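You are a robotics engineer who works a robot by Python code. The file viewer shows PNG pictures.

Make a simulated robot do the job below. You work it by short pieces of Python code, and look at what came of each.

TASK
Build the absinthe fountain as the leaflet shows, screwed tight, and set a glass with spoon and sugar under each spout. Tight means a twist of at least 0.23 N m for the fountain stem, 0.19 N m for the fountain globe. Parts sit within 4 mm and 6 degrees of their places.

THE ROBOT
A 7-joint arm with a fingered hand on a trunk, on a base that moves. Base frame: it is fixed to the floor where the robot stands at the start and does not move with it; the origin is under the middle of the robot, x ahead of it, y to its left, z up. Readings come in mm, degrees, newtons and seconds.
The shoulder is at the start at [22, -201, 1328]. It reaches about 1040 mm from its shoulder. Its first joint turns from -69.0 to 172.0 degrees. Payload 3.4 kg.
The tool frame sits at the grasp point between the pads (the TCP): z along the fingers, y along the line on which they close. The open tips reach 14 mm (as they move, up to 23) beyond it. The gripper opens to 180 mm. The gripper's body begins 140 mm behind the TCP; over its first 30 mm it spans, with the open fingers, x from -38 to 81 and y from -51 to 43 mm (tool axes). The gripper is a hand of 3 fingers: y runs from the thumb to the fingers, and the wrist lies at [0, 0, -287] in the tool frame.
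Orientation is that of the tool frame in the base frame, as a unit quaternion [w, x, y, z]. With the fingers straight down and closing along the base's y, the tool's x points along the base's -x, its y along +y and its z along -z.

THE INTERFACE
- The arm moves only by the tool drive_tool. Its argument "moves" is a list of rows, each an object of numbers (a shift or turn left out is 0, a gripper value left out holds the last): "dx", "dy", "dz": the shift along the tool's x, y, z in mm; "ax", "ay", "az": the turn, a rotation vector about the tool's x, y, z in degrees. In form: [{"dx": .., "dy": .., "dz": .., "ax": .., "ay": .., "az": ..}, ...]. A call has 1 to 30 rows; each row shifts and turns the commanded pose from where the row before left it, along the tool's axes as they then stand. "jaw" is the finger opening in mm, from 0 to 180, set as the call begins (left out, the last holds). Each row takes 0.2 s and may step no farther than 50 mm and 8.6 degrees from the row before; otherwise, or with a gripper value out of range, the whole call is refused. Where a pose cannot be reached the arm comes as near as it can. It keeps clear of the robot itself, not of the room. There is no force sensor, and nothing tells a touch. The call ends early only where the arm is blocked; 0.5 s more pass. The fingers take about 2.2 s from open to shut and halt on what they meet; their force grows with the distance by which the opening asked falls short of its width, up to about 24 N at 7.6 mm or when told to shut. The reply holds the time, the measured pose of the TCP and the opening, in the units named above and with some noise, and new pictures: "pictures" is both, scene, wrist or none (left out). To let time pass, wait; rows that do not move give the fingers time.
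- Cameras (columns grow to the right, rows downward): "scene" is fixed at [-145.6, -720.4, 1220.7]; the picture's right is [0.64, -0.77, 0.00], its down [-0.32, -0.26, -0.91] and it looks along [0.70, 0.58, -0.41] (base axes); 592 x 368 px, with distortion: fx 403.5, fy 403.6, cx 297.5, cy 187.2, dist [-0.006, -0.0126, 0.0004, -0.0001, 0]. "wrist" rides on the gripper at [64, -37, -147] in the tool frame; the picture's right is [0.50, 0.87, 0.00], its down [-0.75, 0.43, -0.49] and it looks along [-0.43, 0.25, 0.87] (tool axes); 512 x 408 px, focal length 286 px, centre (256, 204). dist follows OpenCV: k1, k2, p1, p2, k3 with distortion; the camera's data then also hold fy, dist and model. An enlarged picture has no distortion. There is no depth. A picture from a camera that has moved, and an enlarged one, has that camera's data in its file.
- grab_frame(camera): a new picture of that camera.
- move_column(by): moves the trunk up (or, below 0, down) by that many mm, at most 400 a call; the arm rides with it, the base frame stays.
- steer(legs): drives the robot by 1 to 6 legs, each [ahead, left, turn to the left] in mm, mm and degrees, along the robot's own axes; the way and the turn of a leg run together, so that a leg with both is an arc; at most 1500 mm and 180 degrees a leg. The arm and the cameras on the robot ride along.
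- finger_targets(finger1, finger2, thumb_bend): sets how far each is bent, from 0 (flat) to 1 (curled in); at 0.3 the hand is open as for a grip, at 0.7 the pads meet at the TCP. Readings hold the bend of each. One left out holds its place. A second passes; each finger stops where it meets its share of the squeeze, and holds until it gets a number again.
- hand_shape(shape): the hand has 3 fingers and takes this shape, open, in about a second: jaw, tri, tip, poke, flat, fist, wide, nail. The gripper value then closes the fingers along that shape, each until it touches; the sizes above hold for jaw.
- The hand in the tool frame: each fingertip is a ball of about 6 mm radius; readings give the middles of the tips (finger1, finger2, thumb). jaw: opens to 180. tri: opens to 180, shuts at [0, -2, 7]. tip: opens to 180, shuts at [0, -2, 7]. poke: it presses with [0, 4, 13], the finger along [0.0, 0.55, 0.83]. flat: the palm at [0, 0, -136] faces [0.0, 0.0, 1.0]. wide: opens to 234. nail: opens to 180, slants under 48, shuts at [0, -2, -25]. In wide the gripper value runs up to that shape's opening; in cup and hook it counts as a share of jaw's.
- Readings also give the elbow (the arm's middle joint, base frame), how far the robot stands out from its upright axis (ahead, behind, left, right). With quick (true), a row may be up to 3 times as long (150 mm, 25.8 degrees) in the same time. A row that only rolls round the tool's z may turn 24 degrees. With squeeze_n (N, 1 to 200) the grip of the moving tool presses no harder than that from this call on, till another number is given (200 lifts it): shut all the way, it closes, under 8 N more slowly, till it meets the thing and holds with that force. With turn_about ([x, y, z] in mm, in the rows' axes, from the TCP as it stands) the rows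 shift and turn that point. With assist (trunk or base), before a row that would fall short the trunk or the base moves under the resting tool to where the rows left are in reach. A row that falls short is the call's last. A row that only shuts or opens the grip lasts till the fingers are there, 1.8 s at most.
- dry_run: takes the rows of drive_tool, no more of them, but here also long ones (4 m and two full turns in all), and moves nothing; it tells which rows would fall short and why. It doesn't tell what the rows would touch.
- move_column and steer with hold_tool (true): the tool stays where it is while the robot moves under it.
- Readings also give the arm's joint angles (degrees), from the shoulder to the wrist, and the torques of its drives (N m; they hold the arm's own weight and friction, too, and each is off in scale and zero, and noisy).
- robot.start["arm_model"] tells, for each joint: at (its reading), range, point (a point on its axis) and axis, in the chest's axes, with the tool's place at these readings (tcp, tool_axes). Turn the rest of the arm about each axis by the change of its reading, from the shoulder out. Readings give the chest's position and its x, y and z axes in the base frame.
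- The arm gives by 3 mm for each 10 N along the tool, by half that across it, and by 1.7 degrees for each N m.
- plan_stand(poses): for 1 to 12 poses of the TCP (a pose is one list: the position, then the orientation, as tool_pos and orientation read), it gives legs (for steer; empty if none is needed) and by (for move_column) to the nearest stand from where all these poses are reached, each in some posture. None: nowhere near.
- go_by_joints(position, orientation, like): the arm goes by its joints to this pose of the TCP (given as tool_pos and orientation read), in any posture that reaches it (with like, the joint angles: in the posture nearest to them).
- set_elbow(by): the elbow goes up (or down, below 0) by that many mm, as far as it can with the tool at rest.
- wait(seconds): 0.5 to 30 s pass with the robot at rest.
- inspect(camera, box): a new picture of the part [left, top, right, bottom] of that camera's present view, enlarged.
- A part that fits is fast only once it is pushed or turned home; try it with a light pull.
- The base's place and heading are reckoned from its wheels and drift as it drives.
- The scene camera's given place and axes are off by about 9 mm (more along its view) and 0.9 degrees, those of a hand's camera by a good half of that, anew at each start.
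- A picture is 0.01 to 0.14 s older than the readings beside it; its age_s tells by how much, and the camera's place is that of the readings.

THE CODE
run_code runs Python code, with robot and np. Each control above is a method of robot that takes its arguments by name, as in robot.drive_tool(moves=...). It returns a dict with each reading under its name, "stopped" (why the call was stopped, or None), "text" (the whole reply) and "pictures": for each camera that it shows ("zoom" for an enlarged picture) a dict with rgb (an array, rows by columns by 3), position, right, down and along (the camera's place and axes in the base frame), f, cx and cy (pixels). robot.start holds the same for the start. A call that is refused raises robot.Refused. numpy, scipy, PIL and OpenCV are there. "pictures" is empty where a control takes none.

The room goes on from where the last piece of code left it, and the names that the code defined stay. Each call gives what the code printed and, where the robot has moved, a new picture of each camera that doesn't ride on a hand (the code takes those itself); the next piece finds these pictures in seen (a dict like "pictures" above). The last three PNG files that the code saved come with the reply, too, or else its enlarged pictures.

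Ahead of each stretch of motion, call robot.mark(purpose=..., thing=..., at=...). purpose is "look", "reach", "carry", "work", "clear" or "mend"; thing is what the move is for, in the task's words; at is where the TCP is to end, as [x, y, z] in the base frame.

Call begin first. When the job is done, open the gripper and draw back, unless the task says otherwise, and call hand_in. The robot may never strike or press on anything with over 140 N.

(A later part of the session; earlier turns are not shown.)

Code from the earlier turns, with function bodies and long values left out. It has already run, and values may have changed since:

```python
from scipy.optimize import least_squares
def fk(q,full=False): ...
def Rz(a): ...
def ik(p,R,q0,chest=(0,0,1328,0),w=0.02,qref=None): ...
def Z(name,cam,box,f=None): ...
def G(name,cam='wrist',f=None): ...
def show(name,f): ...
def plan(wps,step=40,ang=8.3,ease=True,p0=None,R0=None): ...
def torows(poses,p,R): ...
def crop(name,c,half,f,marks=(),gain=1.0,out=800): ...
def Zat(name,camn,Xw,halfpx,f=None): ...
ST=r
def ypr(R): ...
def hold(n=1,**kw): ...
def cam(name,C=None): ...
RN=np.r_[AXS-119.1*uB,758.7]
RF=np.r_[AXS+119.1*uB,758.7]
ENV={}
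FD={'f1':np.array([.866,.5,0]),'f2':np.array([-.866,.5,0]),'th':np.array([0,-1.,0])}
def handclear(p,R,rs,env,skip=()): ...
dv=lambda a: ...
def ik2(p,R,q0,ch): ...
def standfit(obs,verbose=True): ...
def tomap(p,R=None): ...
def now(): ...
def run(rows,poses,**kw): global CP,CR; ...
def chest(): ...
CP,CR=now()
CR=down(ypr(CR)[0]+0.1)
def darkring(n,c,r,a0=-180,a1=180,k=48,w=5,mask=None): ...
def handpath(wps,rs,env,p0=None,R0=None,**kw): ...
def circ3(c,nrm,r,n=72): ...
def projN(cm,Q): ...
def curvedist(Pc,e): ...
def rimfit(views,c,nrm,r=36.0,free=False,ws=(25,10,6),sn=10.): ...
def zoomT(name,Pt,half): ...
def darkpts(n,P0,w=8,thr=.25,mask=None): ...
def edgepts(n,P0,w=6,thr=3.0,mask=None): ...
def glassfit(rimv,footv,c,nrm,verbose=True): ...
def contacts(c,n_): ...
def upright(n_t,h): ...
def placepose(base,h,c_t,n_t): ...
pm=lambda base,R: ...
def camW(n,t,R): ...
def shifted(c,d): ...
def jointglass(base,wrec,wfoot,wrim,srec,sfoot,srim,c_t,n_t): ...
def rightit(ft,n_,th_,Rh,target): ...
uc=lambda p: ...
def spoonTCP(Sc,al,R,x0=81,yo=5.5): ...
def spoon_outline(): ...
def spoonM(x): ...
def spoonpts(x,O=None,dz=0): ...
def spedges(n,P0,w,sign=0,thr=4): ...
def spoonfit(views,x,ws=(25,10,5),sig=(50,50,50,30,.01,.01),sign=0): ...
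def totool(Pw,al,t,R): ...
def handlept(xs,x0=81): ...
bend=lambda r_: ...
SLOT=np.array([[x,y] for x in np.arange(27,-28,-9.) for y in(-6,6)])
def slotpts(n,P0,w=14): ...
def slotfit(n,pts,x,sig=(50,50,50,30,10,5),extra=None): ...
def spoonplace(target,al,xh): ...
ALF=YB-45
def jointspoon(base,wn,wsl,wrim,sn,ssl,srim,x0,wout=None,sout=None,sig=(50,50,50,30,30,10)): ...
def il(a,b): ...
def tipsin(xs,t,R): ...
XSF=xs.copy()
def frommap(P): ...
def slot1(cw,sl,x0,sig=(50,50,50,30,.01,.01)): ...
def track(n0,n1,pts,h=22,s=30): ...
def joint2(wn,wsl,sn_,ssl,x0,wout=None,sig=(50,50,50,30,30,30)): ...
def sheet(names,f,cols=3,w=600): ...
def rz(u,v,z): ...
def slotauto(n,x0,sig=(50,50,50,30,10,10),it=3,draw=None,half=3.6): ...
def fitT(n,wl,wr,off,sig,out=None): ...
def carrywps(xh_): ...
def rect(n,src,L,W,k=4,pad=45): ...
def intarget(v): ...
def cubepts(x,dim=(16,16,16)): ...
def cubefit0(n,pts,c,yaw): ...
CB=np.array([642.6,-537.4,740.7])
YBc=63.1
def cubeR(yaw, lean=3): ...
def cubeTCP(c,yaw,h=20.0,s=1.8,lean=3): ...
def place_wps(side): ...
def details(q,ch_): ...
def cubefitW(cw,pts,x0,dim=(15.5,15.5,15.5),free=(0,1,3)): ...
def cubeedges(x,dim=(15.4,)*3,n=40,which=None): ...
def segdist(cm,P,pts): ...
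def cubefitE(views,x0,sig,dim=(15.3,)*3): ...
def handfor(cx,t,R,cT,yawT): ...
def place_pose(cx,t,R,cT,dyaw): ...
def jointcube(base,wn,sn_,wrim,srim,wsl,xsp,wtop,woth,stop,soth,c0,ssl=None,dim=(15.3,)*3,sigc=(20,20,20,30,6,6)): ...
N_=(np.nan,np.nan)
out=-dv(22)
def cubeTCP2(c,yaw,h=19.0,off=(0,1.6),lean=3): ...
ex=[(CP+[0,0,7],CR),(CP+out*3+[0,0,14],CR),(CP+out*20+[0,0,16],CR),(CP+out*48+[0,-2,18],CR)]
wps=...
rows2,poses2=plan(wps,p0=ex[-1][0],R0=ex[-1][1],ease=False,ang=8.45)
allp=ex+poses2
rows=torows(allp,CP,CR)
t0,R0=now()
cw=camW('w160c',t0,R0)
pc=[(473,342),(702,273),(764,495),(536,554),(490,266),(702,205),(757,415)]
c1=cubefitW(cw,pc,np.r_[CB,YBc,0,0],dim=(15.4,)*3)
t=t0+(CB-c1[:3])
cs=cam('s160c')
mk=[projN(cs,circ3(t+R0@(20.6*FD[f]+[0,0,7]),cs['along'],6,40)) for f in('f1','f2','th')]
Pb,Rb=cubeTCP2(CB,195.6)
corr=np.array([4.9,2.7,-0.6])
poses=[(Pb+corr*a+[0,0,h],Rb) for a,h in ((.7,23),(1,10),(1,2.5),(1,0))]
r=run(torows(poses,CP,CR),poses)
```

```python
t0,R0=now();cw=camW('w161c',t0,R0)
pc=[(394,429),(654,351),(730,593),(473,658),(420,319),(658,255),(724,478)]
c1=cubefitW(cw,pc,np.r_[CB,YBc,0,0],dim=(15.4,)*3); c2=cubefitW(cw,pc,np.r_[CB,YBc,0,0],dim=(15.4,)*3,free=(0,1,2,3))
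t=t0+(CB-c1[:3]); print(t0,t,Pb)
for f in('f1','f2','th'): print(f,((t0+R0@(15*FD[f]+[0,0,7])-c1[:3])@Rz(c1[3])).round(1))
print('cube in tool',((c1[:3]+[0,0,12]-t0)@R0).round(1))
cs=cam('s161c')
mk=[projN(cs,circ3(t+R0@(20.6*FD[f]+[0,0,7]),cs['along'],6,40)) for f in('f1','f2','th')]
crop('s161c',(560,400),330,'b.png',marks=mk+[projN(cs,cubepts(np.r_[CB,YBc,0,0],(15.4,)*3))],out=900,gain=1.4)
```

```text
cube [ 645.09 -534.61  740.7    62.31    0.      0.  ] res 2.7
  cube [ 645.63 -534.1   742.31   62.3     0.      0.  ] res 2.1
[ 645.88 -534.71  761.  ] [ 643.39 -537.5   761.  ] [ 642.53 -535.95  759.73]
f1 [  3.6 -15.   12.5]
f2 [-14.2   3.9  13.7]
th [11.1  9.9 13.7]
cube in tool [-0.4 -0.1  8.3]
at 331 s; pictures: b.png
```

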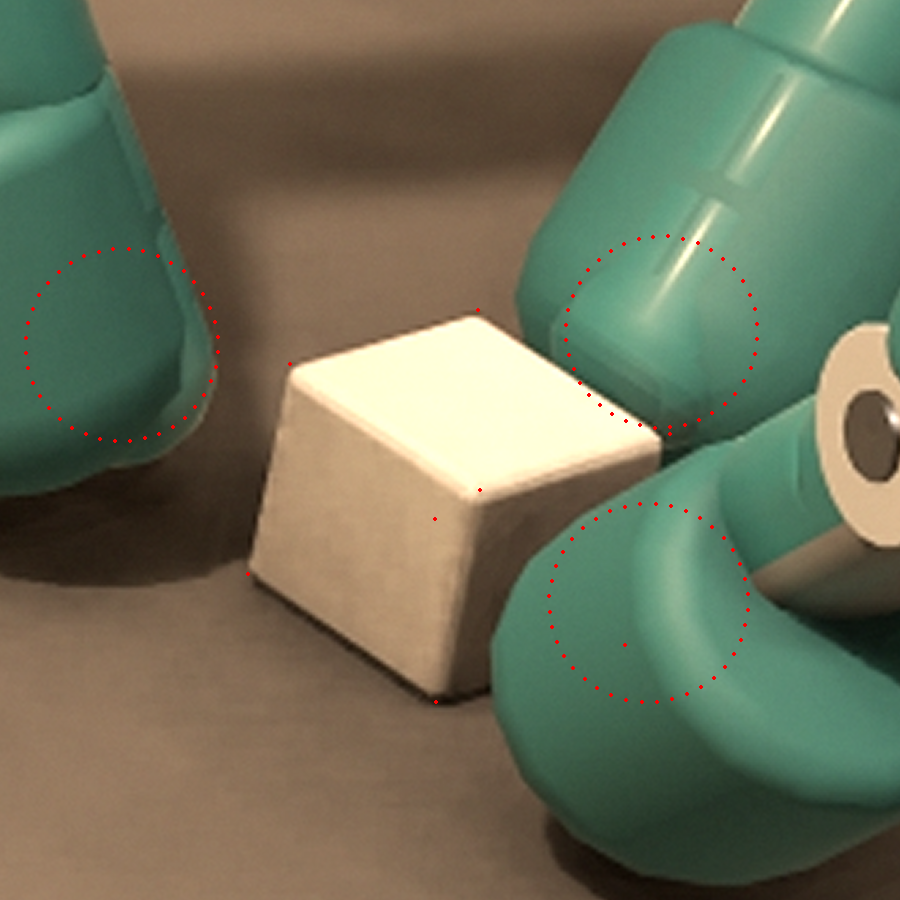

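```python
t=t+[-0.5,-0.5,-1.5]
r=hold(1,jaw=0,squeeze_n=4)
Z('w162c','wrist',(206,130,306,210),'a.png'); Zat('s162c','scene',CB+[0,0,14],24,'b.png')
```

```text
t 332.4 stop None tcp [644.8, -534.8, 759.0] ypr [-164.21   -2.58   -1.4 ] gap 13.6
  q [50.5, 89.0, -77.2, 76.5, -82.8, 64.3, -100.0] tau [7.03, 10.16, 6.57, -0.42, 0.81, 0.13, 0.01]
  tips [[10.8, 6.3, 7.1], [-14.3, 7.8, 8.3], [0.1, -12.1, 7.0]]
at 332 s; pictures: scene, a.png, b.png
```

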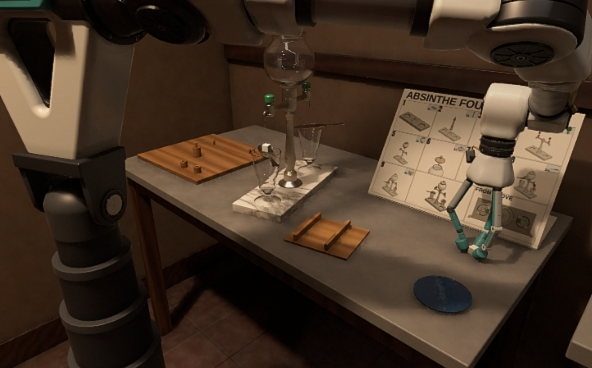

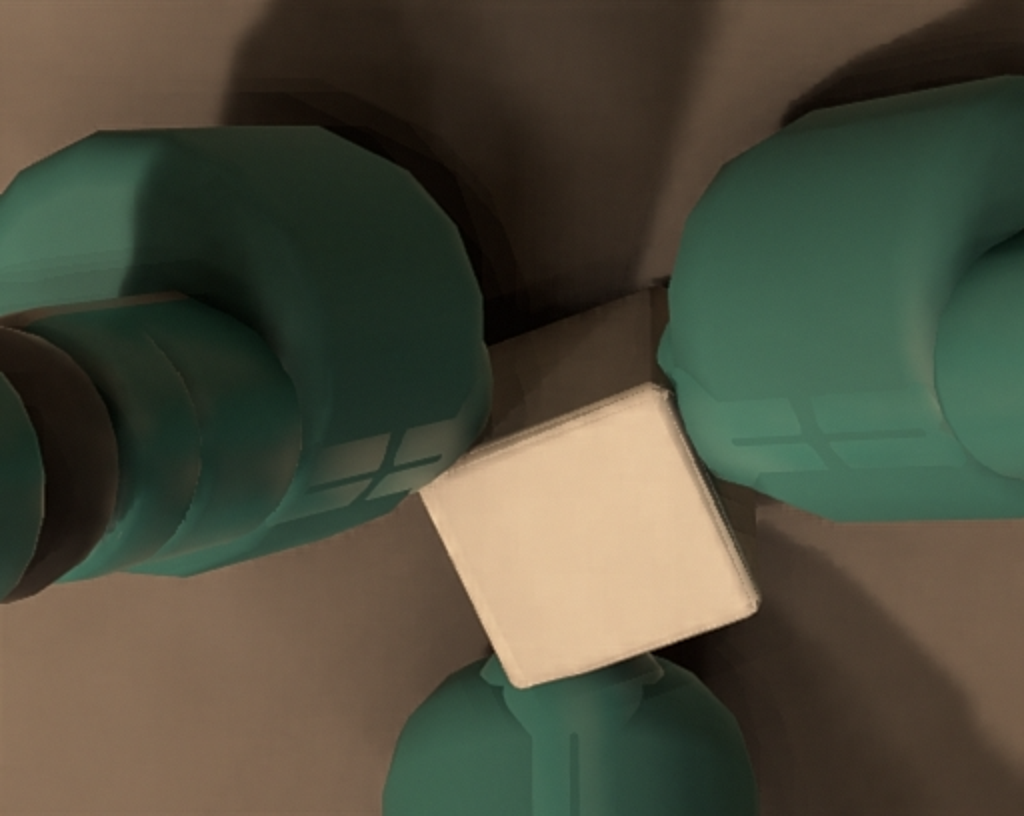

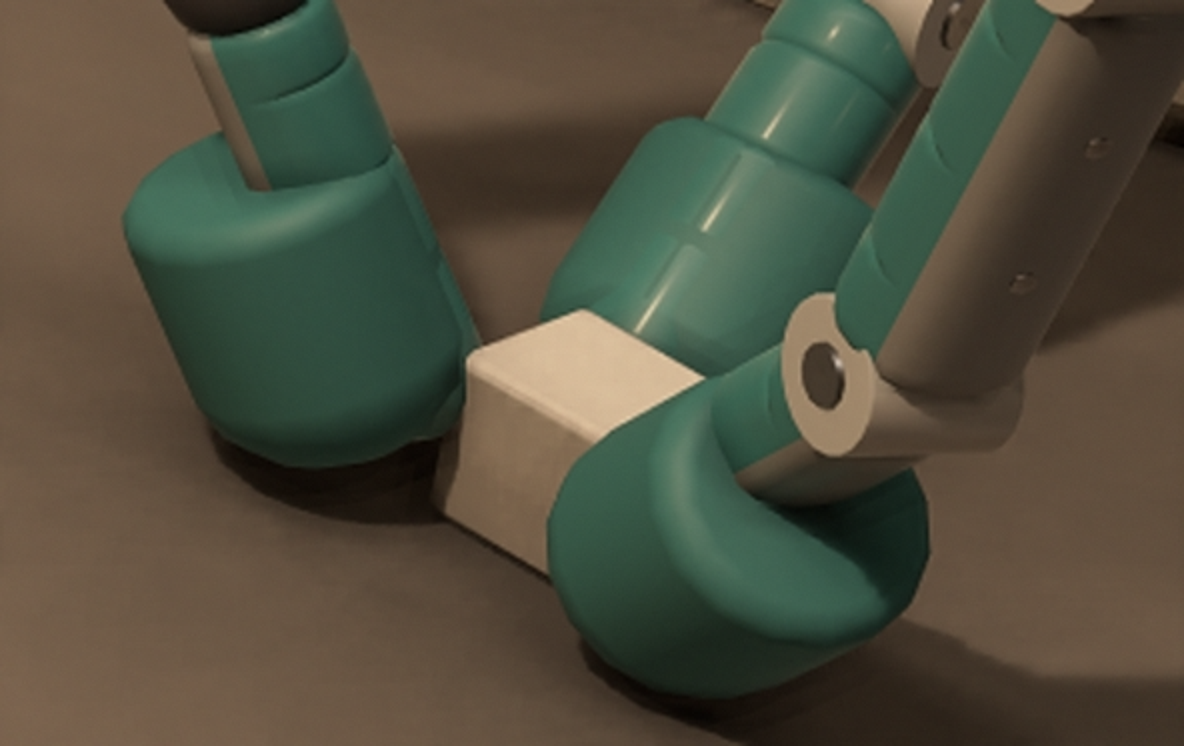

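```python
t0,R0=now();cs=cam('s162c')
wtop=[(480,446),(560,415),(640,385),(680,405),(720,500),(755,590),(740,618),(650,653),(540,685),(428,505),(465,585),(505,670)]
woth=[(500,342),(570,314),(640,291)]
stop=[(490,345),(530,329),(570,313),(610,324),(650,346),(695,371),(500,386),(550,416),(590,440)]
soth=[(440,490),(460,522),(500,549),(540,574)]
def cubefitH(wn,sn_,t,R,wtop,woth,stop,soth,c0,sig,dim=(15.3,)*3):
    c0=np.array(c0,float);cs=cam(sn_);A=lambda p:np.array(p,float)
    def f(y):
        cw=camW(wn,t+y[6:9],R);P=cubepts(y[:6],dim);r=[]
        for cm,pt,po in((cw,wtop,woth),(cs,stop,soth)):
            r.append(segdist(cm,P,A(pt))[4:8].min(0)/3);r.append(segdist(cm,P,A(po))[[0,1,2,3,8,9,10,11]].min(0)/3)
        return np.r_[np.concatenate(r),(y[:6]-c0)/np.array(sig),y[6:9]/np.array([2,2,.7])]
    s=least_squares(f,np.r_[c0,0,0,0],loss='soft_l1');y=s.x;print('  cube',y[:6].round(2),'hand',y[6:].round(1),np.median(np.abs(s.fun)).round(2));return y[:6],t+y[6:]
cx,t=cubefitH('w162c','s162c',t,R0,wtop,woth,stop,soth,np.r_[CB,67,0,0],(20,20,.5,30,3,3))
print(t,'in tool',((cx[:3]-t)@R0).round(2))
for v in ST['fingertips']: print(((t+R0@np.array(v)-cx[:3])@Rz(cx[3])).round(1))
dy=(11.7-cx[3])%90; print(dy)
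cF=np.r_[(RF[:2]+XSF[:2])/2,894.3]; print(cF-RF)
PF,RFr=place_pose(cx,t,CR,cF,dy); print(PF,ypr(RFr),handclear(PF,RFr,14,ENV))
out=dv(17)
E1=PF+out*66+[0,-20,19]
wps=[(CP+[2,6,35],CR),(np.array([690,-350,900.]),Rz(dy*.35)@CR),(np.array([785,-160,950.]),Rz(dy*.8)@CR),(E1,RFr)]
rows,poses=plan(wps,ease=False,step=42)
p1=[(CP+[0,1,9],CR)]+poses+[(PF+out*52+[0,-1,14],RFr),(PF+out*30+[0,0,11],RFr),(PF+out*10+[0,0,9.5],RFr),(PF+[0,0,9],RFr)]
rows=torows(p1,CP,CR); print([round(np.linalg.norm([r['dx'],r['dy'],r['dz']])) for r in rows])
q=np.array(ST['joint angles']);ch=chest()
for p,Rr in p1:
    q,e=ik(p,Rr,q,ch,w=0.05); print(p.round(0),q.round(0),details(q,ch),handclear(p,Rr,14,{k:ENV[k] for k in('armF','globe','lid','leaflet')}))
print(robot.dry_run(moves=rows)['text'][:60],len(rows))
```

```text
cube [ 641.56 -539.52  740.83   68.      1.51   -1.92] hand [-1.8  0.1 -2. ] 0.5
[ 641.09 -537.87  757.54] in tool [ 0.76  2.12 16.65]
[  2.9 -11.    9. ]
[-13.6   8.    8.9]
[11.   8.7 10. ]
33.69549077003559
[  1.     0.24 135.6 ]
[757.62 -16.39 911.01] [-130.67   -2.6    -1.5 ] (np.float64(17.4), 'f1d', 'G1')
[9, 31, 34, 41, 46, 47, 43, 40, 42, 42, 42, 41, 40, 40, 41, 42, 21, 22, 20, 10]
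[ 647. -532.  768.] [  49.   89.  -78.   75.  -81.   65. -102.] ({'fore1': 551, 'fore2': 437, 'wr': 437}, array([ 349., -595., 1212.])) (np.float64(60.6), 'f1m', 'leaflet')
[ 650. -526.  798.] [  51.   90.  -76.   77.  -83.   69. -100.] ({'fore1': 554, 'fore2': 428, 'wr': 428}, array([ 344., -598., 1220.])) (np.float64(73.7), 'f1m', 'leaflet')
[ 654. -505.  825.] [ 54.  90. -74.  80. -85.  73. -99.] ({'fore1': 547, 'fore2': 407, 'wr': 407}, array([ 344., -598., 1223.])) (np.float64(83.3), 'f1m', 'leaflet')
[ 661. -472.  848.] [ 56.  89. -72.  83. -87.  77. -96.] ({'fore1': 531, 'fore2': 375, 'wr': 373}, array([ 352., -594., 1220.])) (np.float64(89.8), 'f1m', 'leaflet')
[ 670. -432.  868.] [ 59.  86. -70.  86. -90.  82. -93.] ({'fore1': 507, 'fore2': 337, 'wr': 333}, array([ 368., -586., 1212.])) (np.float64(93.7), 'f1m', 'leaflet')
[ 679. -389.  885.] [ 62.  82. -68.  87. -92.  86. -90.] ({'fore1': 478, 'fore2': 298, 'wr': 292}, array([ 389., -573., 1202.])) (np.float64(95.0), 'f1m', 'leaflet')
[ 690. -351.  900.] [ 65.  77. -67.  88. -93.  90. -88.] ({'fore1': 448, 'fore2': 264, 'wr': 255}, array([ 412., -556., 1193.])) (np.float64(94.0), 'f1m', 'leaflet')
[ 704. -316.  913.] [ 67.  72. -67.  86. -95.  93. -88.] ({'fore1': 417, 'fore2': 237, 'wr': 224}, array([ 436., -535., 1185.])) (np.float64(89.7), 'f1m', 'leaflet')
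[ 722. -281.  926.] [ 70.  67. -67.  83. -96.  96. -89.] ({'fore1': 384, 'fore2': 215, 'wr': 199}, array([ 462., -509., 1180.])) (np.float64(81.1), 'f1m', 'leaflet')
[ 743. -246.  937.] [ 73.  61. -67.  78. -98.  99. -90.] ({'fore1': 348, 'fore2': 196, 'wr': 177}, array([ 488., -478., 1177.])) (np.float64(70.0), 'f1m', 'leaflet')
[ 763. -210.  945.] [ 76.  55. -68.  73. -99. 100. -92.] ({'fore1': 312, 'fore2': 180, 'wr': 160}, array([ 511., -443., 1176.])) (np.float64(61.2), 'f1m', 'leaflet')
[ 780. -173.  950.] [  78.   49.  -69.   68. -100.  101.  -95.] ({'fore1': 276, 'fore2': 167, 'wr': 146}, array([ 530., -408., 1177.])) (np.float64(72.9), 'f1m', 'leaflet')
[ 793. -136.  949.] [  79.   43.  -69.   62. -102.  101.  -97.] ({'fore1': 241, 'fore2': 153, 'wr': 135}, array([ 545., -372., 1177.])) (np.float64(53.0), 'thp', 'armF')
[804. -97. 946.] [  80.   38.  -70.   57. -103.  100.  -98.] ({'fore1': 205, 'fore2': 136, 'wr': 128}, array([ 556., -334., 1178.])) (np.float64(24.6), 'thp', 'armF')
[813. -58. 940.] [  81.   31.  -71.   50. -104.   99. -101.] ({'fore1': 168, 'fore2': 116, 'wr': 128}, array([ 563., -293., 1178.])) (np.float64(13.1), 'thm', 'armF')
[821. -17. 930.] [  82.   25.  -71.   42. -105.   97. -103.] ({'fore1': 128, 'fore2': 93, 'wr': 134}, array([ 566., -248., 1179.])) (np.float64(32.1), 'thm', 'armF')
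[807.  -2. 925.] [  81.   25.  -71.   45. -105.   97. -100.] ({'fore1': 120, 'fore2': 79, 'wr': 123}, array([ 565., -247., 1173.])) (np.float64(34.2), 'thm', 'armF')
[786.  -8. 922.] [  80.   28.  -71.   53. -104.   98.  -96.] ({'fore1': 131, 'fore2': 74, 'wr': 101}, array([ 563., -271., 1166.])) (np.float64(21.4), 'thm', 'armF')
[767. -13. 921.] [  78.   31.  -71.   59. -103.   98.  -93.] ({'fore1': 141, 'fore2': 66, 'wr': 81}, array([ 561., -290., 1161.])) (np.float64(19.1), 'thd', 'armF')
[758. -16. 920.] [  78.   32.  -71.   62. -103.   99.  -91.] ({'fore1': 145, 'fore2': 62, 'wr': 71}, array([ 559., -299., 1159.])) (np.float64(17.7), 'thm', 'armF')
every row is in reach
fingertips at the last pose, as now be 20
at 332 s; pictures: scene
```

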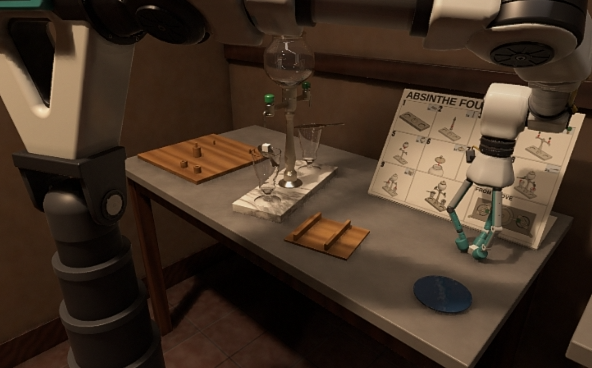

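```python
PFc=PF+[2.5,2.5,1.0]
E1=PFc+out*78+[0,-26,18]
wps=[(CP+[2,6,35],CR),(np.array([695,-350,900.]),Rz(dy*.35)@CR),(np.array([797,-160,948.]),Rz(dy*.8)@CR),(E1,RFr)]
rows,poses=plan(wps,ease=False,step=43)
p1=[(CP+[0,1,9],CR)]+poses+[(PFc+out*60+[0,-2,13],RFr),(PFc+out*35+[0,0,10.5],RFr),(PFc+out*11+[0,0,9],RFr),(PFc+[0,0,8.5],RFr)]
rows=torows(p1,CP,CR)
print([handclear(p,Rr,14,{k:ENV[k] for k in('armF','globe','lid','leaflet')}) for p,Rr in p1[-11:]])
dr=robot.dry_run(moves=rows)['text']; assert dr.startswith('every row'),dr
robot.mark(purpose='carry',thing='sugar cube',at=frommap(PFc))
r=run(rows[:-3],p1[:-3]); print(r['fingertips'])
G('w163full',f='a.png'); Z('s163a','scene',(235,0,405,160),'b.png')
qn=np.array(r['joint angles']); ch=chest()
for p,Rr in p1[-3:]:
    qn,e=ik(p,Rr,qn,ch,w=0.05); print(qn.round(0),details(qn,ch))
```

```text
[(np.float64(61.5), 'f1m', 'leaflet'), (np.float64(51.6), 'f1m', 'leaflet'), (np.float64(65.5), 'f1m', 'leaflet'), (np.float64(57.6), 'thp', 'armF'), (np.float64(34.4), 'thp', 'armF'), (np.float64(24.9), 'thm', 'armF'), (np.float64(42.2), 'thm', 'armF'), (np.float64(43.2), 'thm', 'armF'), (np.float64(26.8), 'thm', 'armF'), (np.float64(20.0), 'thd', 'armF'), (np.float64(19.4), 'thm', 'armF')]
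t 337.2 stop None tcp [813.5, -0.4, 925.0] ypr [-130.53   -2.4    -1.36] gap 12.9
  q [83.3, 23.0, -69.3, 43.1, -107.7, 98.0, -101.2] tau [22.84, 0.23, 5.59, 3.13, 0.92, 0.13, 0.12]
  err [-0.12 -3.47 -0.01] [ 0.06 -0.23 -0.06] rows 17 elbow [565.5, -237.7, 1189.9]
[[7.2, 4.5, 6.4], [-12.8, 7.1, 7.5], [0.2, -11.0, 7.3]]
[  79.   27.  -69.   51. -106.   98.  -97.] ({'fore1': 125, 'fore2': 75, 'wr': 109}, array([ 565., -262., 1166.]))
[  77.   31.  -69.   59. -105.   99.  -93.] ({'fore1': 137, 'fore2': 67, 'wr': 85}, array([ 561., -285., 1160.]))
[  77.   32.  -69.   62. -105.   99.  -91.] ({'fore1': 142, 'fore2': 62, 'wr': 74}, array([ 560., -295., 1157.]))
at 337 s; pictures: scene, a.png, b.png
```

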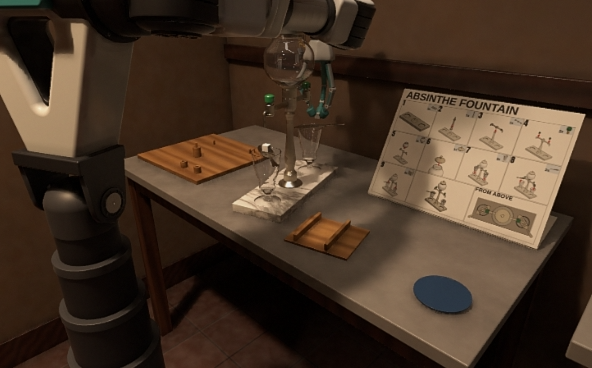

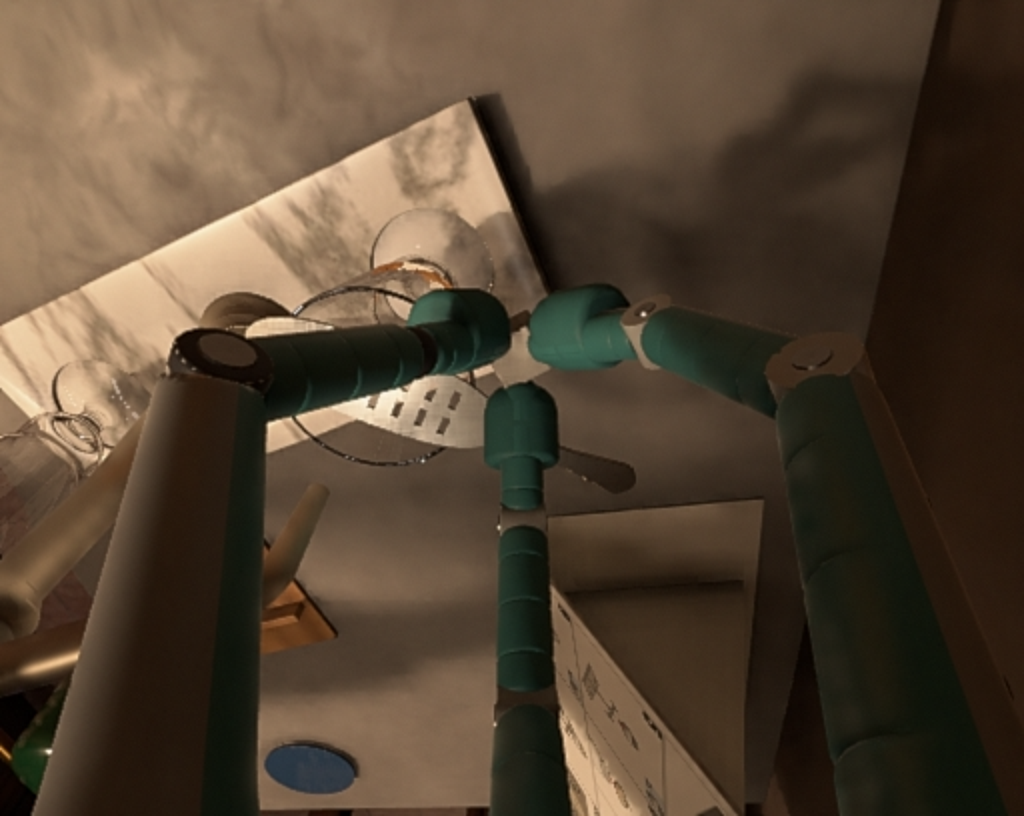

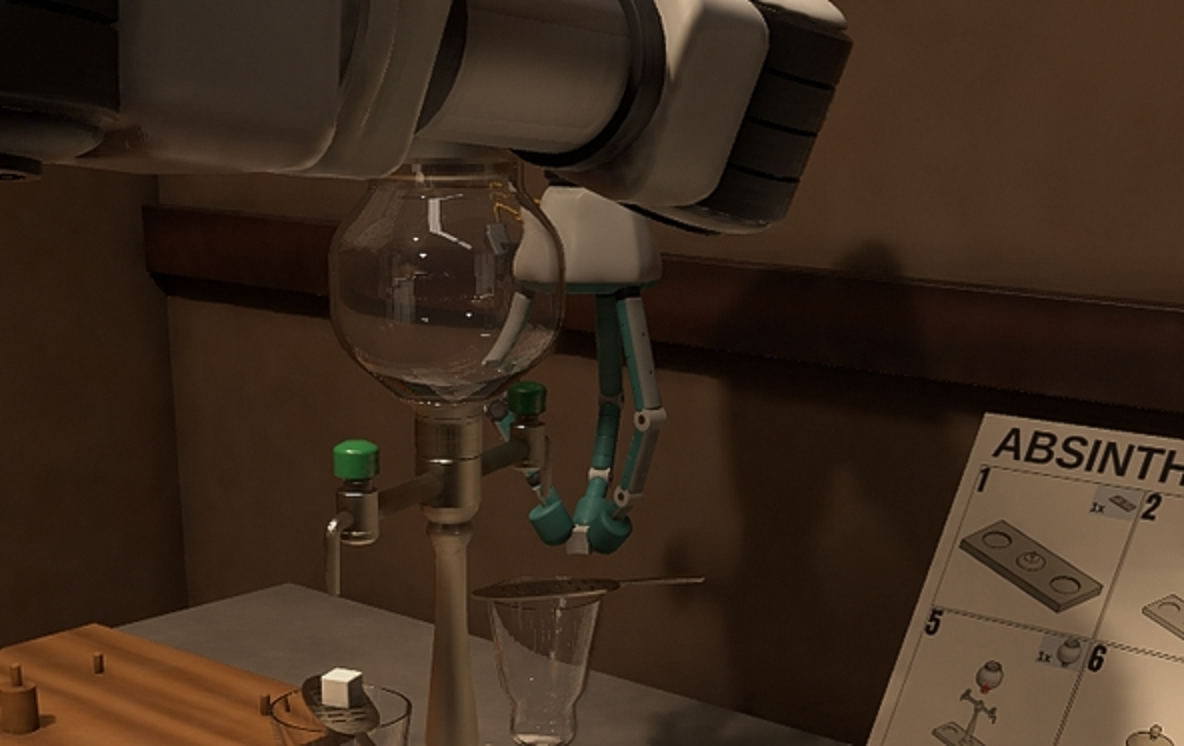

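```python
Z('w163c','wrist',(206,130,306,210),'a.png'); Zat('s163c','scene',now()[0]+[0,0,-10],12,'b.png')
tq,Rq,pts,axs=fk(np.array(ST['joint angles']),True); Rc=Rz(ch[3])
W=[Rc@p+np.array(ch[:3]) for p in pts];Ax=[Rc@a for a in axs]
for i in range(3,7): print(i+1,W[i].round(0),Ax[i].round(2))
v=W[5]-W[4];print('offset of the wrist from axis 5',(v-(v@Ax[4])*Ax[4]).round(0))
```

```text
4 [ 570. -232. 1211.] [ 0.08 -0.31  0.95]
5 [ 679. -186. 1216.] [0.78 0.61 0.13]
6 [ 826.   15. 1247.] [-0.62  0.79 -0.01]
7 [ 826.   14. 1192.] [-0.   -0.01 -1.  ]
offset of the wrist from axis 5 [-41.  52.  -1.]
at 337 s; pictures: a.png, b.png
```

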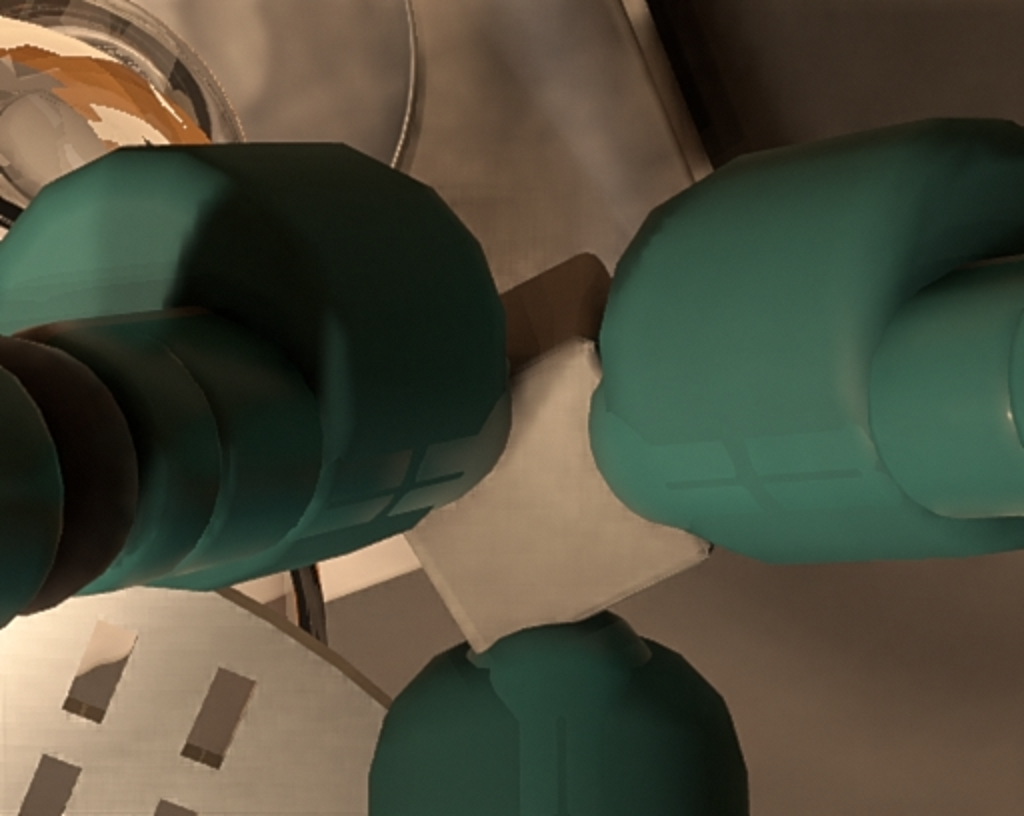

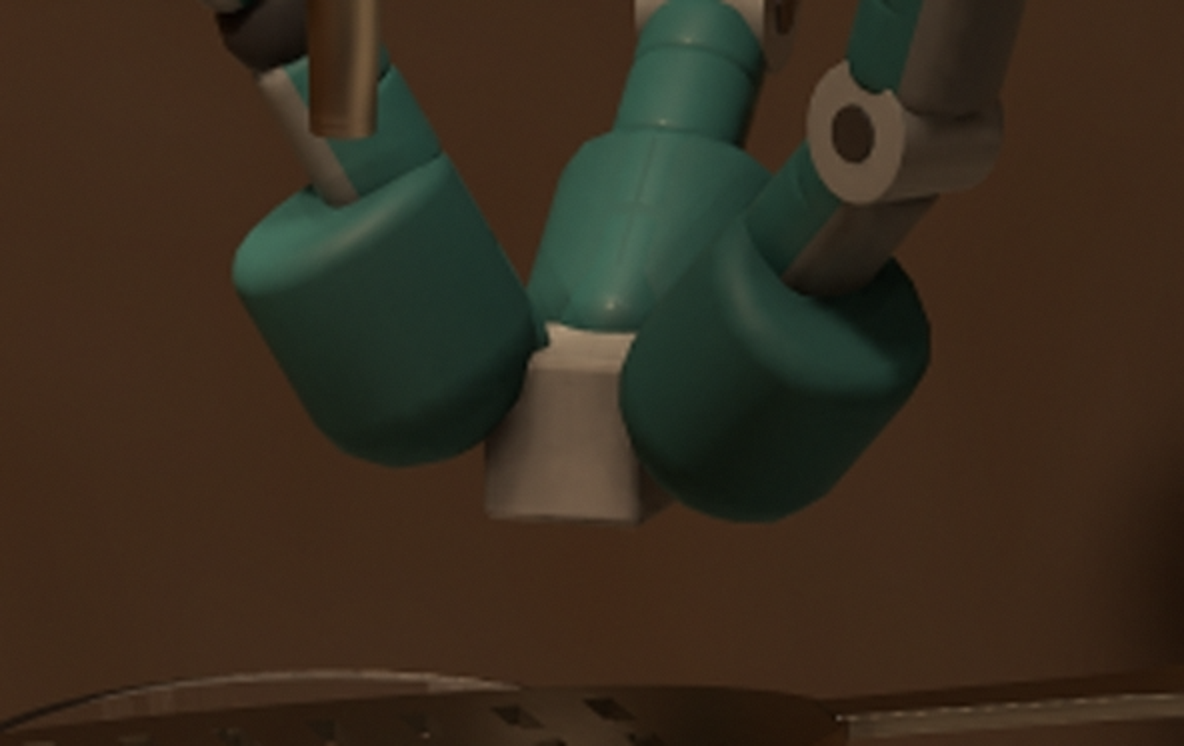

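```python
t0,R0=now()
wtop=[(520,369),(575,341),(412,542),(440,590),(470,642),(600,607),(650,582),(700,556)]
woth=[(505,292),(540,274),(580,255),(606,270)]
stop=[(540,366),(580,369),(615,371),(555,325),(600,331)]
soth=[(500,518),(560,520),(630,523),(660,508),(486,470),(640,490)]
c0=np.r_[t0+R0@[0,1,21]+[-2,-3,0],19,0,0]
cx,t=cubefitH('w163c','s163c',t0+[-1.5,-1.5,-.5],R0,wtop,woth,stop,soth,c0,(20,20,20,30,6,6))
print(t,CP,'in tool',((cx[:3]-t)@R0).round(2))
for v in ST['fingertips']: print(((t+R0@np.array(v)-cx[:3])@spoonM(cx)).round(1))
cw=camW('w163c',t,R0);cs=cam('s163c')
crop('w163c',(560,440),260,'a.png',marks=[projN(cw,e[::3]) for e in cubeedges(cx)],out=700,gain=1.6)
crop('s163c',(590,400),240,'b.png',marks=[projN(cs,e[::3]) for e in cubeedges(cx)]+[projN(cs,circ3(t+R0@np.array(v),cs['along'],6,30)) for v in ST['fingertips']],out=700,gain=1.8)
```

```text
cube [814.47  -3.74 903.23  18.3    0.4   -2.36] hand [1.  0.4 0.2] 0.26
[816.91  -2.88 924.69] [817.5    1.65 925.01] in tool [-1.33 -0.77 21.56]
[10.6 -0.7 14.7]
[ -5.2 -13.2  13.8]
[-3.4  9.  14.8]
at 337 s; pictures: a.png, b.png
```

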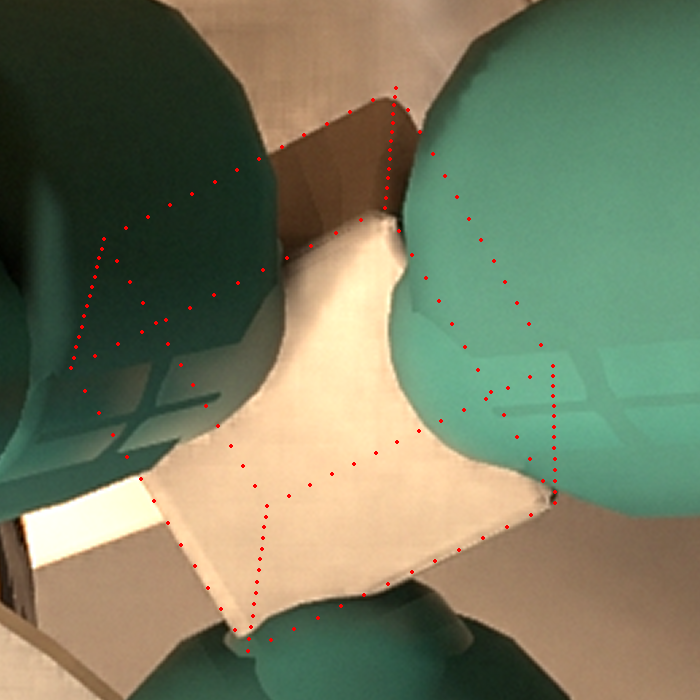

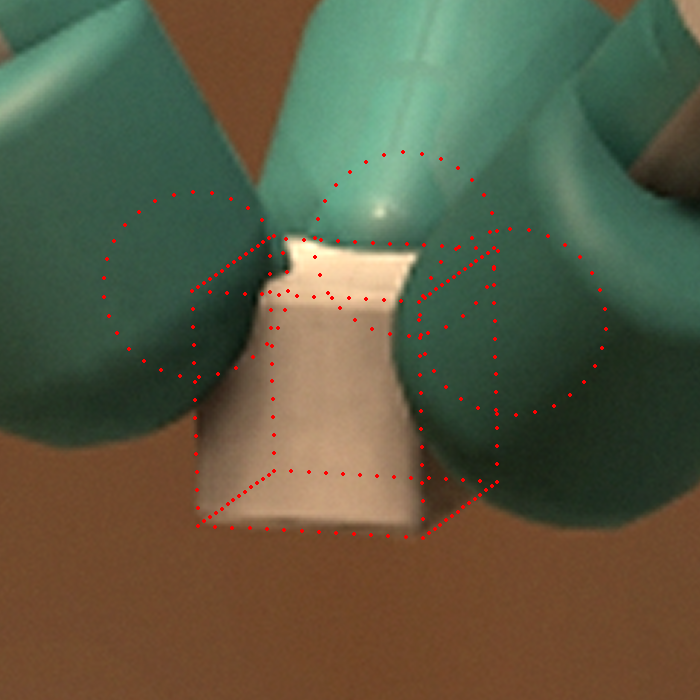

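```python
dyaw=11.7-cx[3]
Pn,Rn=place_pose(cx,t,CR,np.r_[cF[:2],897.2],dyaw); d=Pn-t+[-0.8,-1.8,0]; print(d,ypr(Rn))
poses=[(CP+d*[a,a,b],Rz(dyaw*c)@CR) for a,b,c in((.42,.25,.5),(.85,.6,1),(1,1,1))]
print([handclear(p+t-CP,Rr,11,{k:ENV[k] for k in('armF','globe','lid')}) for p,Rr in poses])
robot.mark(purpose='carry',thing='sugar cube',at=frommap(now()[0]+d))
r=run(torows(poses,CP,CR),poses); print(r['fingertips'])
Z('w164c','wrist',(176,105,336,232),'a.png'); Zat('s164c','scene',np.r_[RF[:2],903],20,'b.png')
```

```text
[-56.26 -15.85  -6.03] [-137.27   -2.6    -1.5 ]
[(np.float64(22.0), 'thm', 'armF'), (np.float64(14.9), 'thm', 'armF'), (np.float64(17.1), 'thm', 'armF')]
t 338.4 stop None tcp [756.9, -14.9, 918.4] ypr [-137.25   -2.57   -1.62] gap 12.8
  q [79.1, 31.4, -68.5, 62.6, -105.2, 99.8, -84.2] tau [21.43, 0.28, 6.78, 2.54, 1.0, 0.24, 0.01]
  err [-0.51 -1.92 -0.58] [ 0.11  0.06 -0.2 ] rows 3 elbow [557.0, -296.7, 1171.6]
[[7.2, 4.5, 6.4], [-12.8, 7.1, 7.5], [0.2, -11.0, 7.3]]
at 338 s; pictures: scene, a.png, b.png
```

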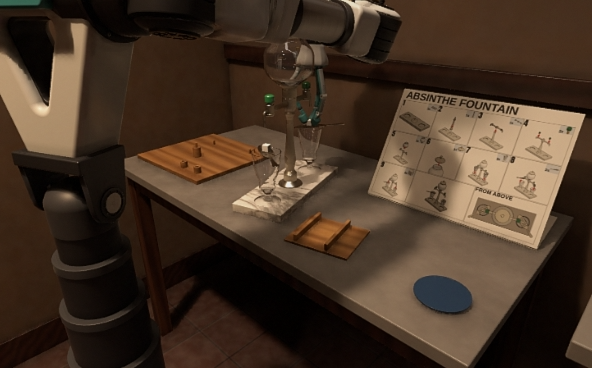

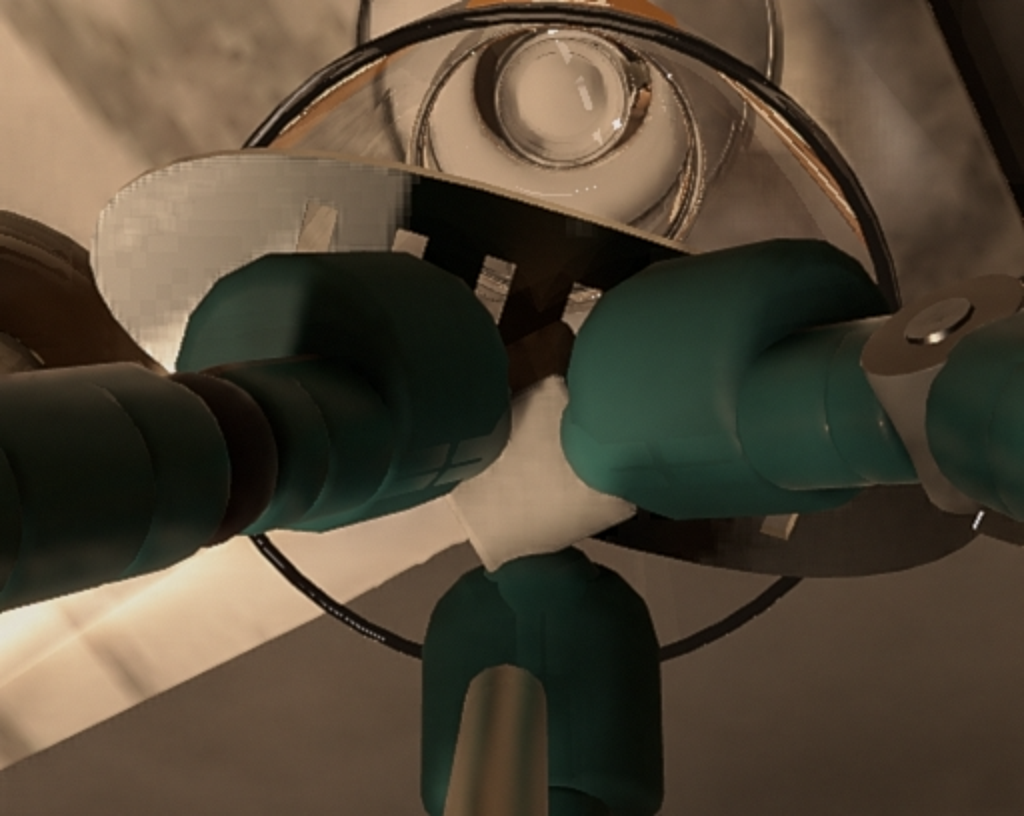

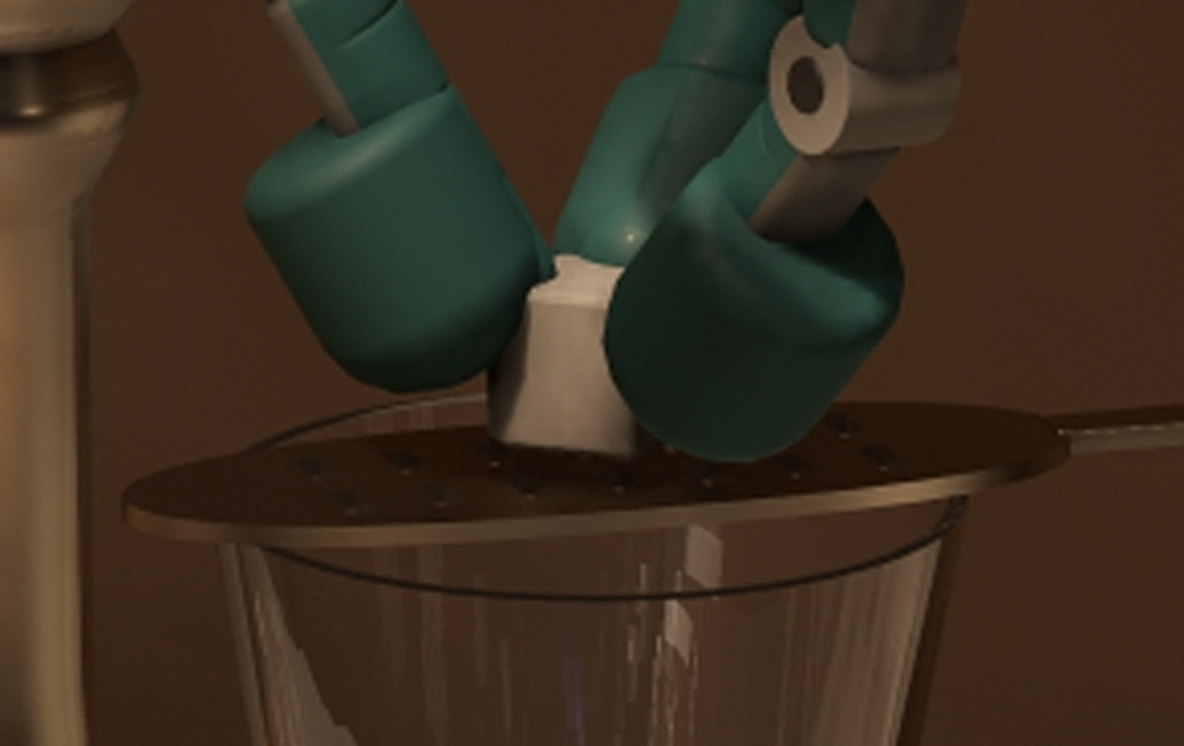

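```python
wrim=[(250,147),(300,98),(360,57),(430,27),(500,13),(560,13),(640,26),(720,60),(790,112),(845,180),(878,250),(890,295),(262,542),(300,583),(360,628),(415,651),(670,652),(730,629),(790,583)]
srimF=[(255,450),(300,430),(380,406),(470,396),(270,552),(350,578),(450,593),(570,599),(700,592),(820,572),(910,545),(958,510)]
# in this view the spoon's +y slots are the upper row (wrist) and the far row (scene)
wup=np.array([N_,N_,N_,N_,(494,290),N_,(317,230)],float);wlo=np.array([N_]*7,float)
sfar=np.array([(840,424),N_,N_,N_,(492,455),(400,461),(308,467)],float);snear=np.array([(880,457),(792,464),(708,474),(618,480),(526,487),(437,494),(345,501)],float)
XSF[2]=894.2
wtop=[(518,395),(550,378),(456,505),(470,535),(485,565),(585,539),(610,526),(630,515)]
woth=[(512,345),(535,333),(553,323)]
stop=[(540,298),(570,302),(600,304),(562,256),(590,261),(615,265)]
soth=[(500,443),(560,451),(625,456),(487,380),(488,420)]
cx,t,R=jointcube(RF,'w164c','s164c',wrim,srimF,il(wlo,wup),XSF,wtop,woth,stop,soth,np.r_[RF[:2],897,11.7,0,-2],ssl=il(snear,sfar))
print(t,CP,'in tool',((cx[:3]-t)@R).round(1))
```

```text
cube-target [-0.5  -1.59  3.4 ] ypr [ 8.76  0.69 -2.24] hand [-1.1 -2.9  0.4] scene [ 0.3 -0.1  0.5] spoon [2.8 0.8] -35.3 med 0.38
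[759.67 -18.97 918.76] [761.23 -14.2  918.98] in tool [-1.  -0.7 21.2]
at 338 s; pictures: a.png, b.png
```

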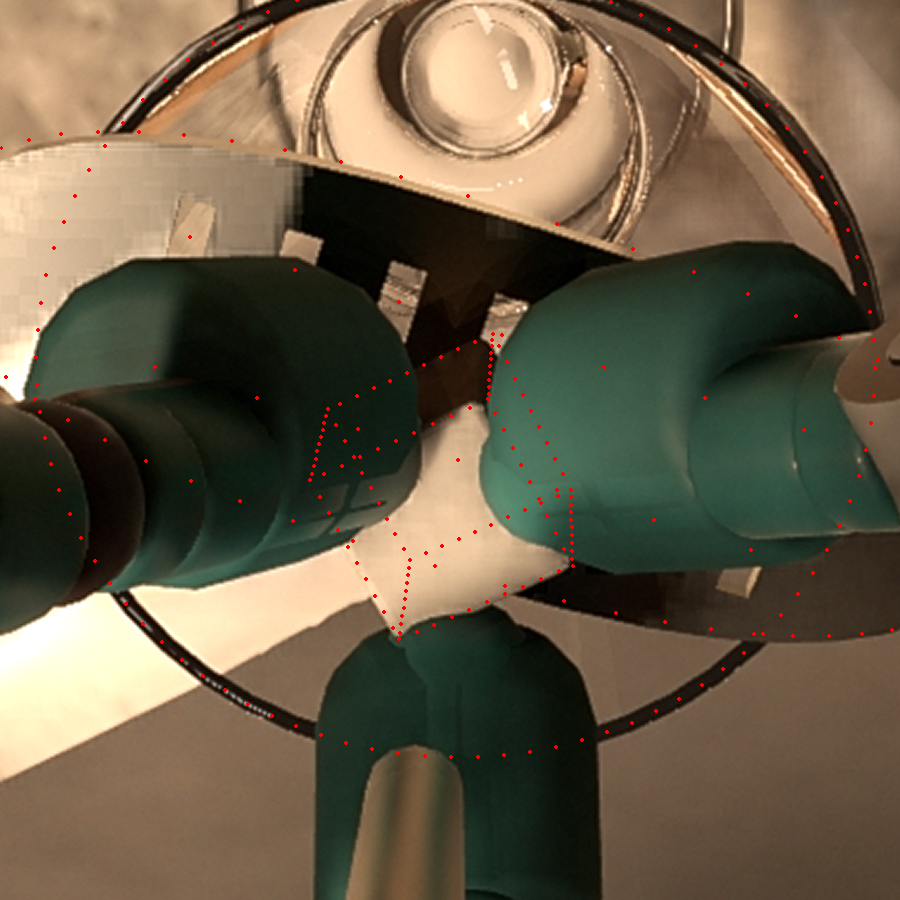

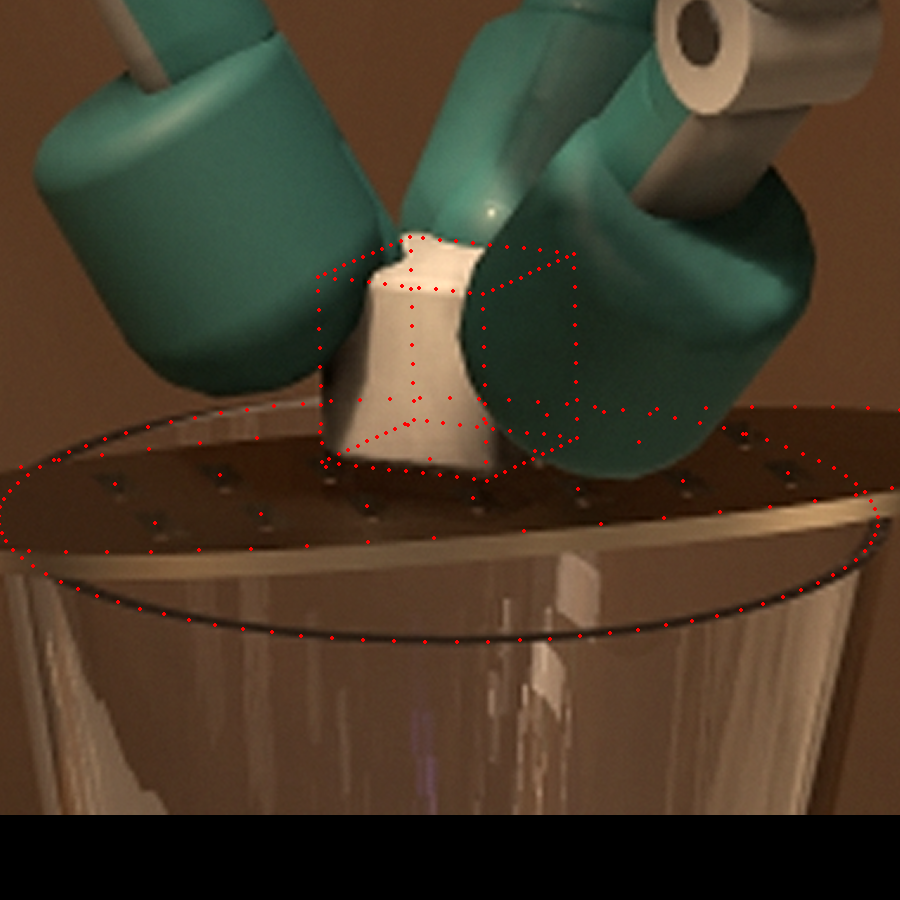

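```python
wout=np.array([(250,154),(300,156),(400,173),(500,196),(600,225),(680,253),(200,159),(150,176),(110,211),(96,255),(106,300),(135,345),(160,368),(600,538),(680,559),(760,573),(840,577),(900,569),(950,550)],float)
sout=np.array([(125,495),(160,472),(230,455),(330,437),(420,427),(840,403),(950,404),(1030,412),(1065,428),(135,508),(200,524),(300,528),(450,524),(600,514),(750,501),(900,483),(1000,466)],float)
xs,ts,Rs=jointspoon(RF,'w164c',None,np.array(wrim,float),'s164c',None,np.array(srimF,float),XSF,wout=wout,sout=sout,sig=(50,50,50,30,.2,.2))
print((xs[:3]-np.r_[RF[:2],894.5])@Rz(ALF))
cw=camW('w164c',ts,Rs)
crop('w164c',(512,408),512,'a.png',marks=[projN(cw,spoonpts(xs)),projN(cw,spoonpts(xs,SLOT)),projN(cw,circ3(np.r_[RF[:2],891.7],[0,0,1],36,90))],out=1100,gain=1.6)
show('w164c','b.png'); G('w164full',f='c.png')
```

```text
spoon-glass [ 2.43  0.03 -0.39] ypr [-34.77  -0.02   0.34] hand [-1.  -2.8  0.5] scene [ 0.3 -0.2  0.4] med 0.64
[ 2.01  1.36 -0.39]
at 338 s; pictures: a.png, b.png, c.png
```

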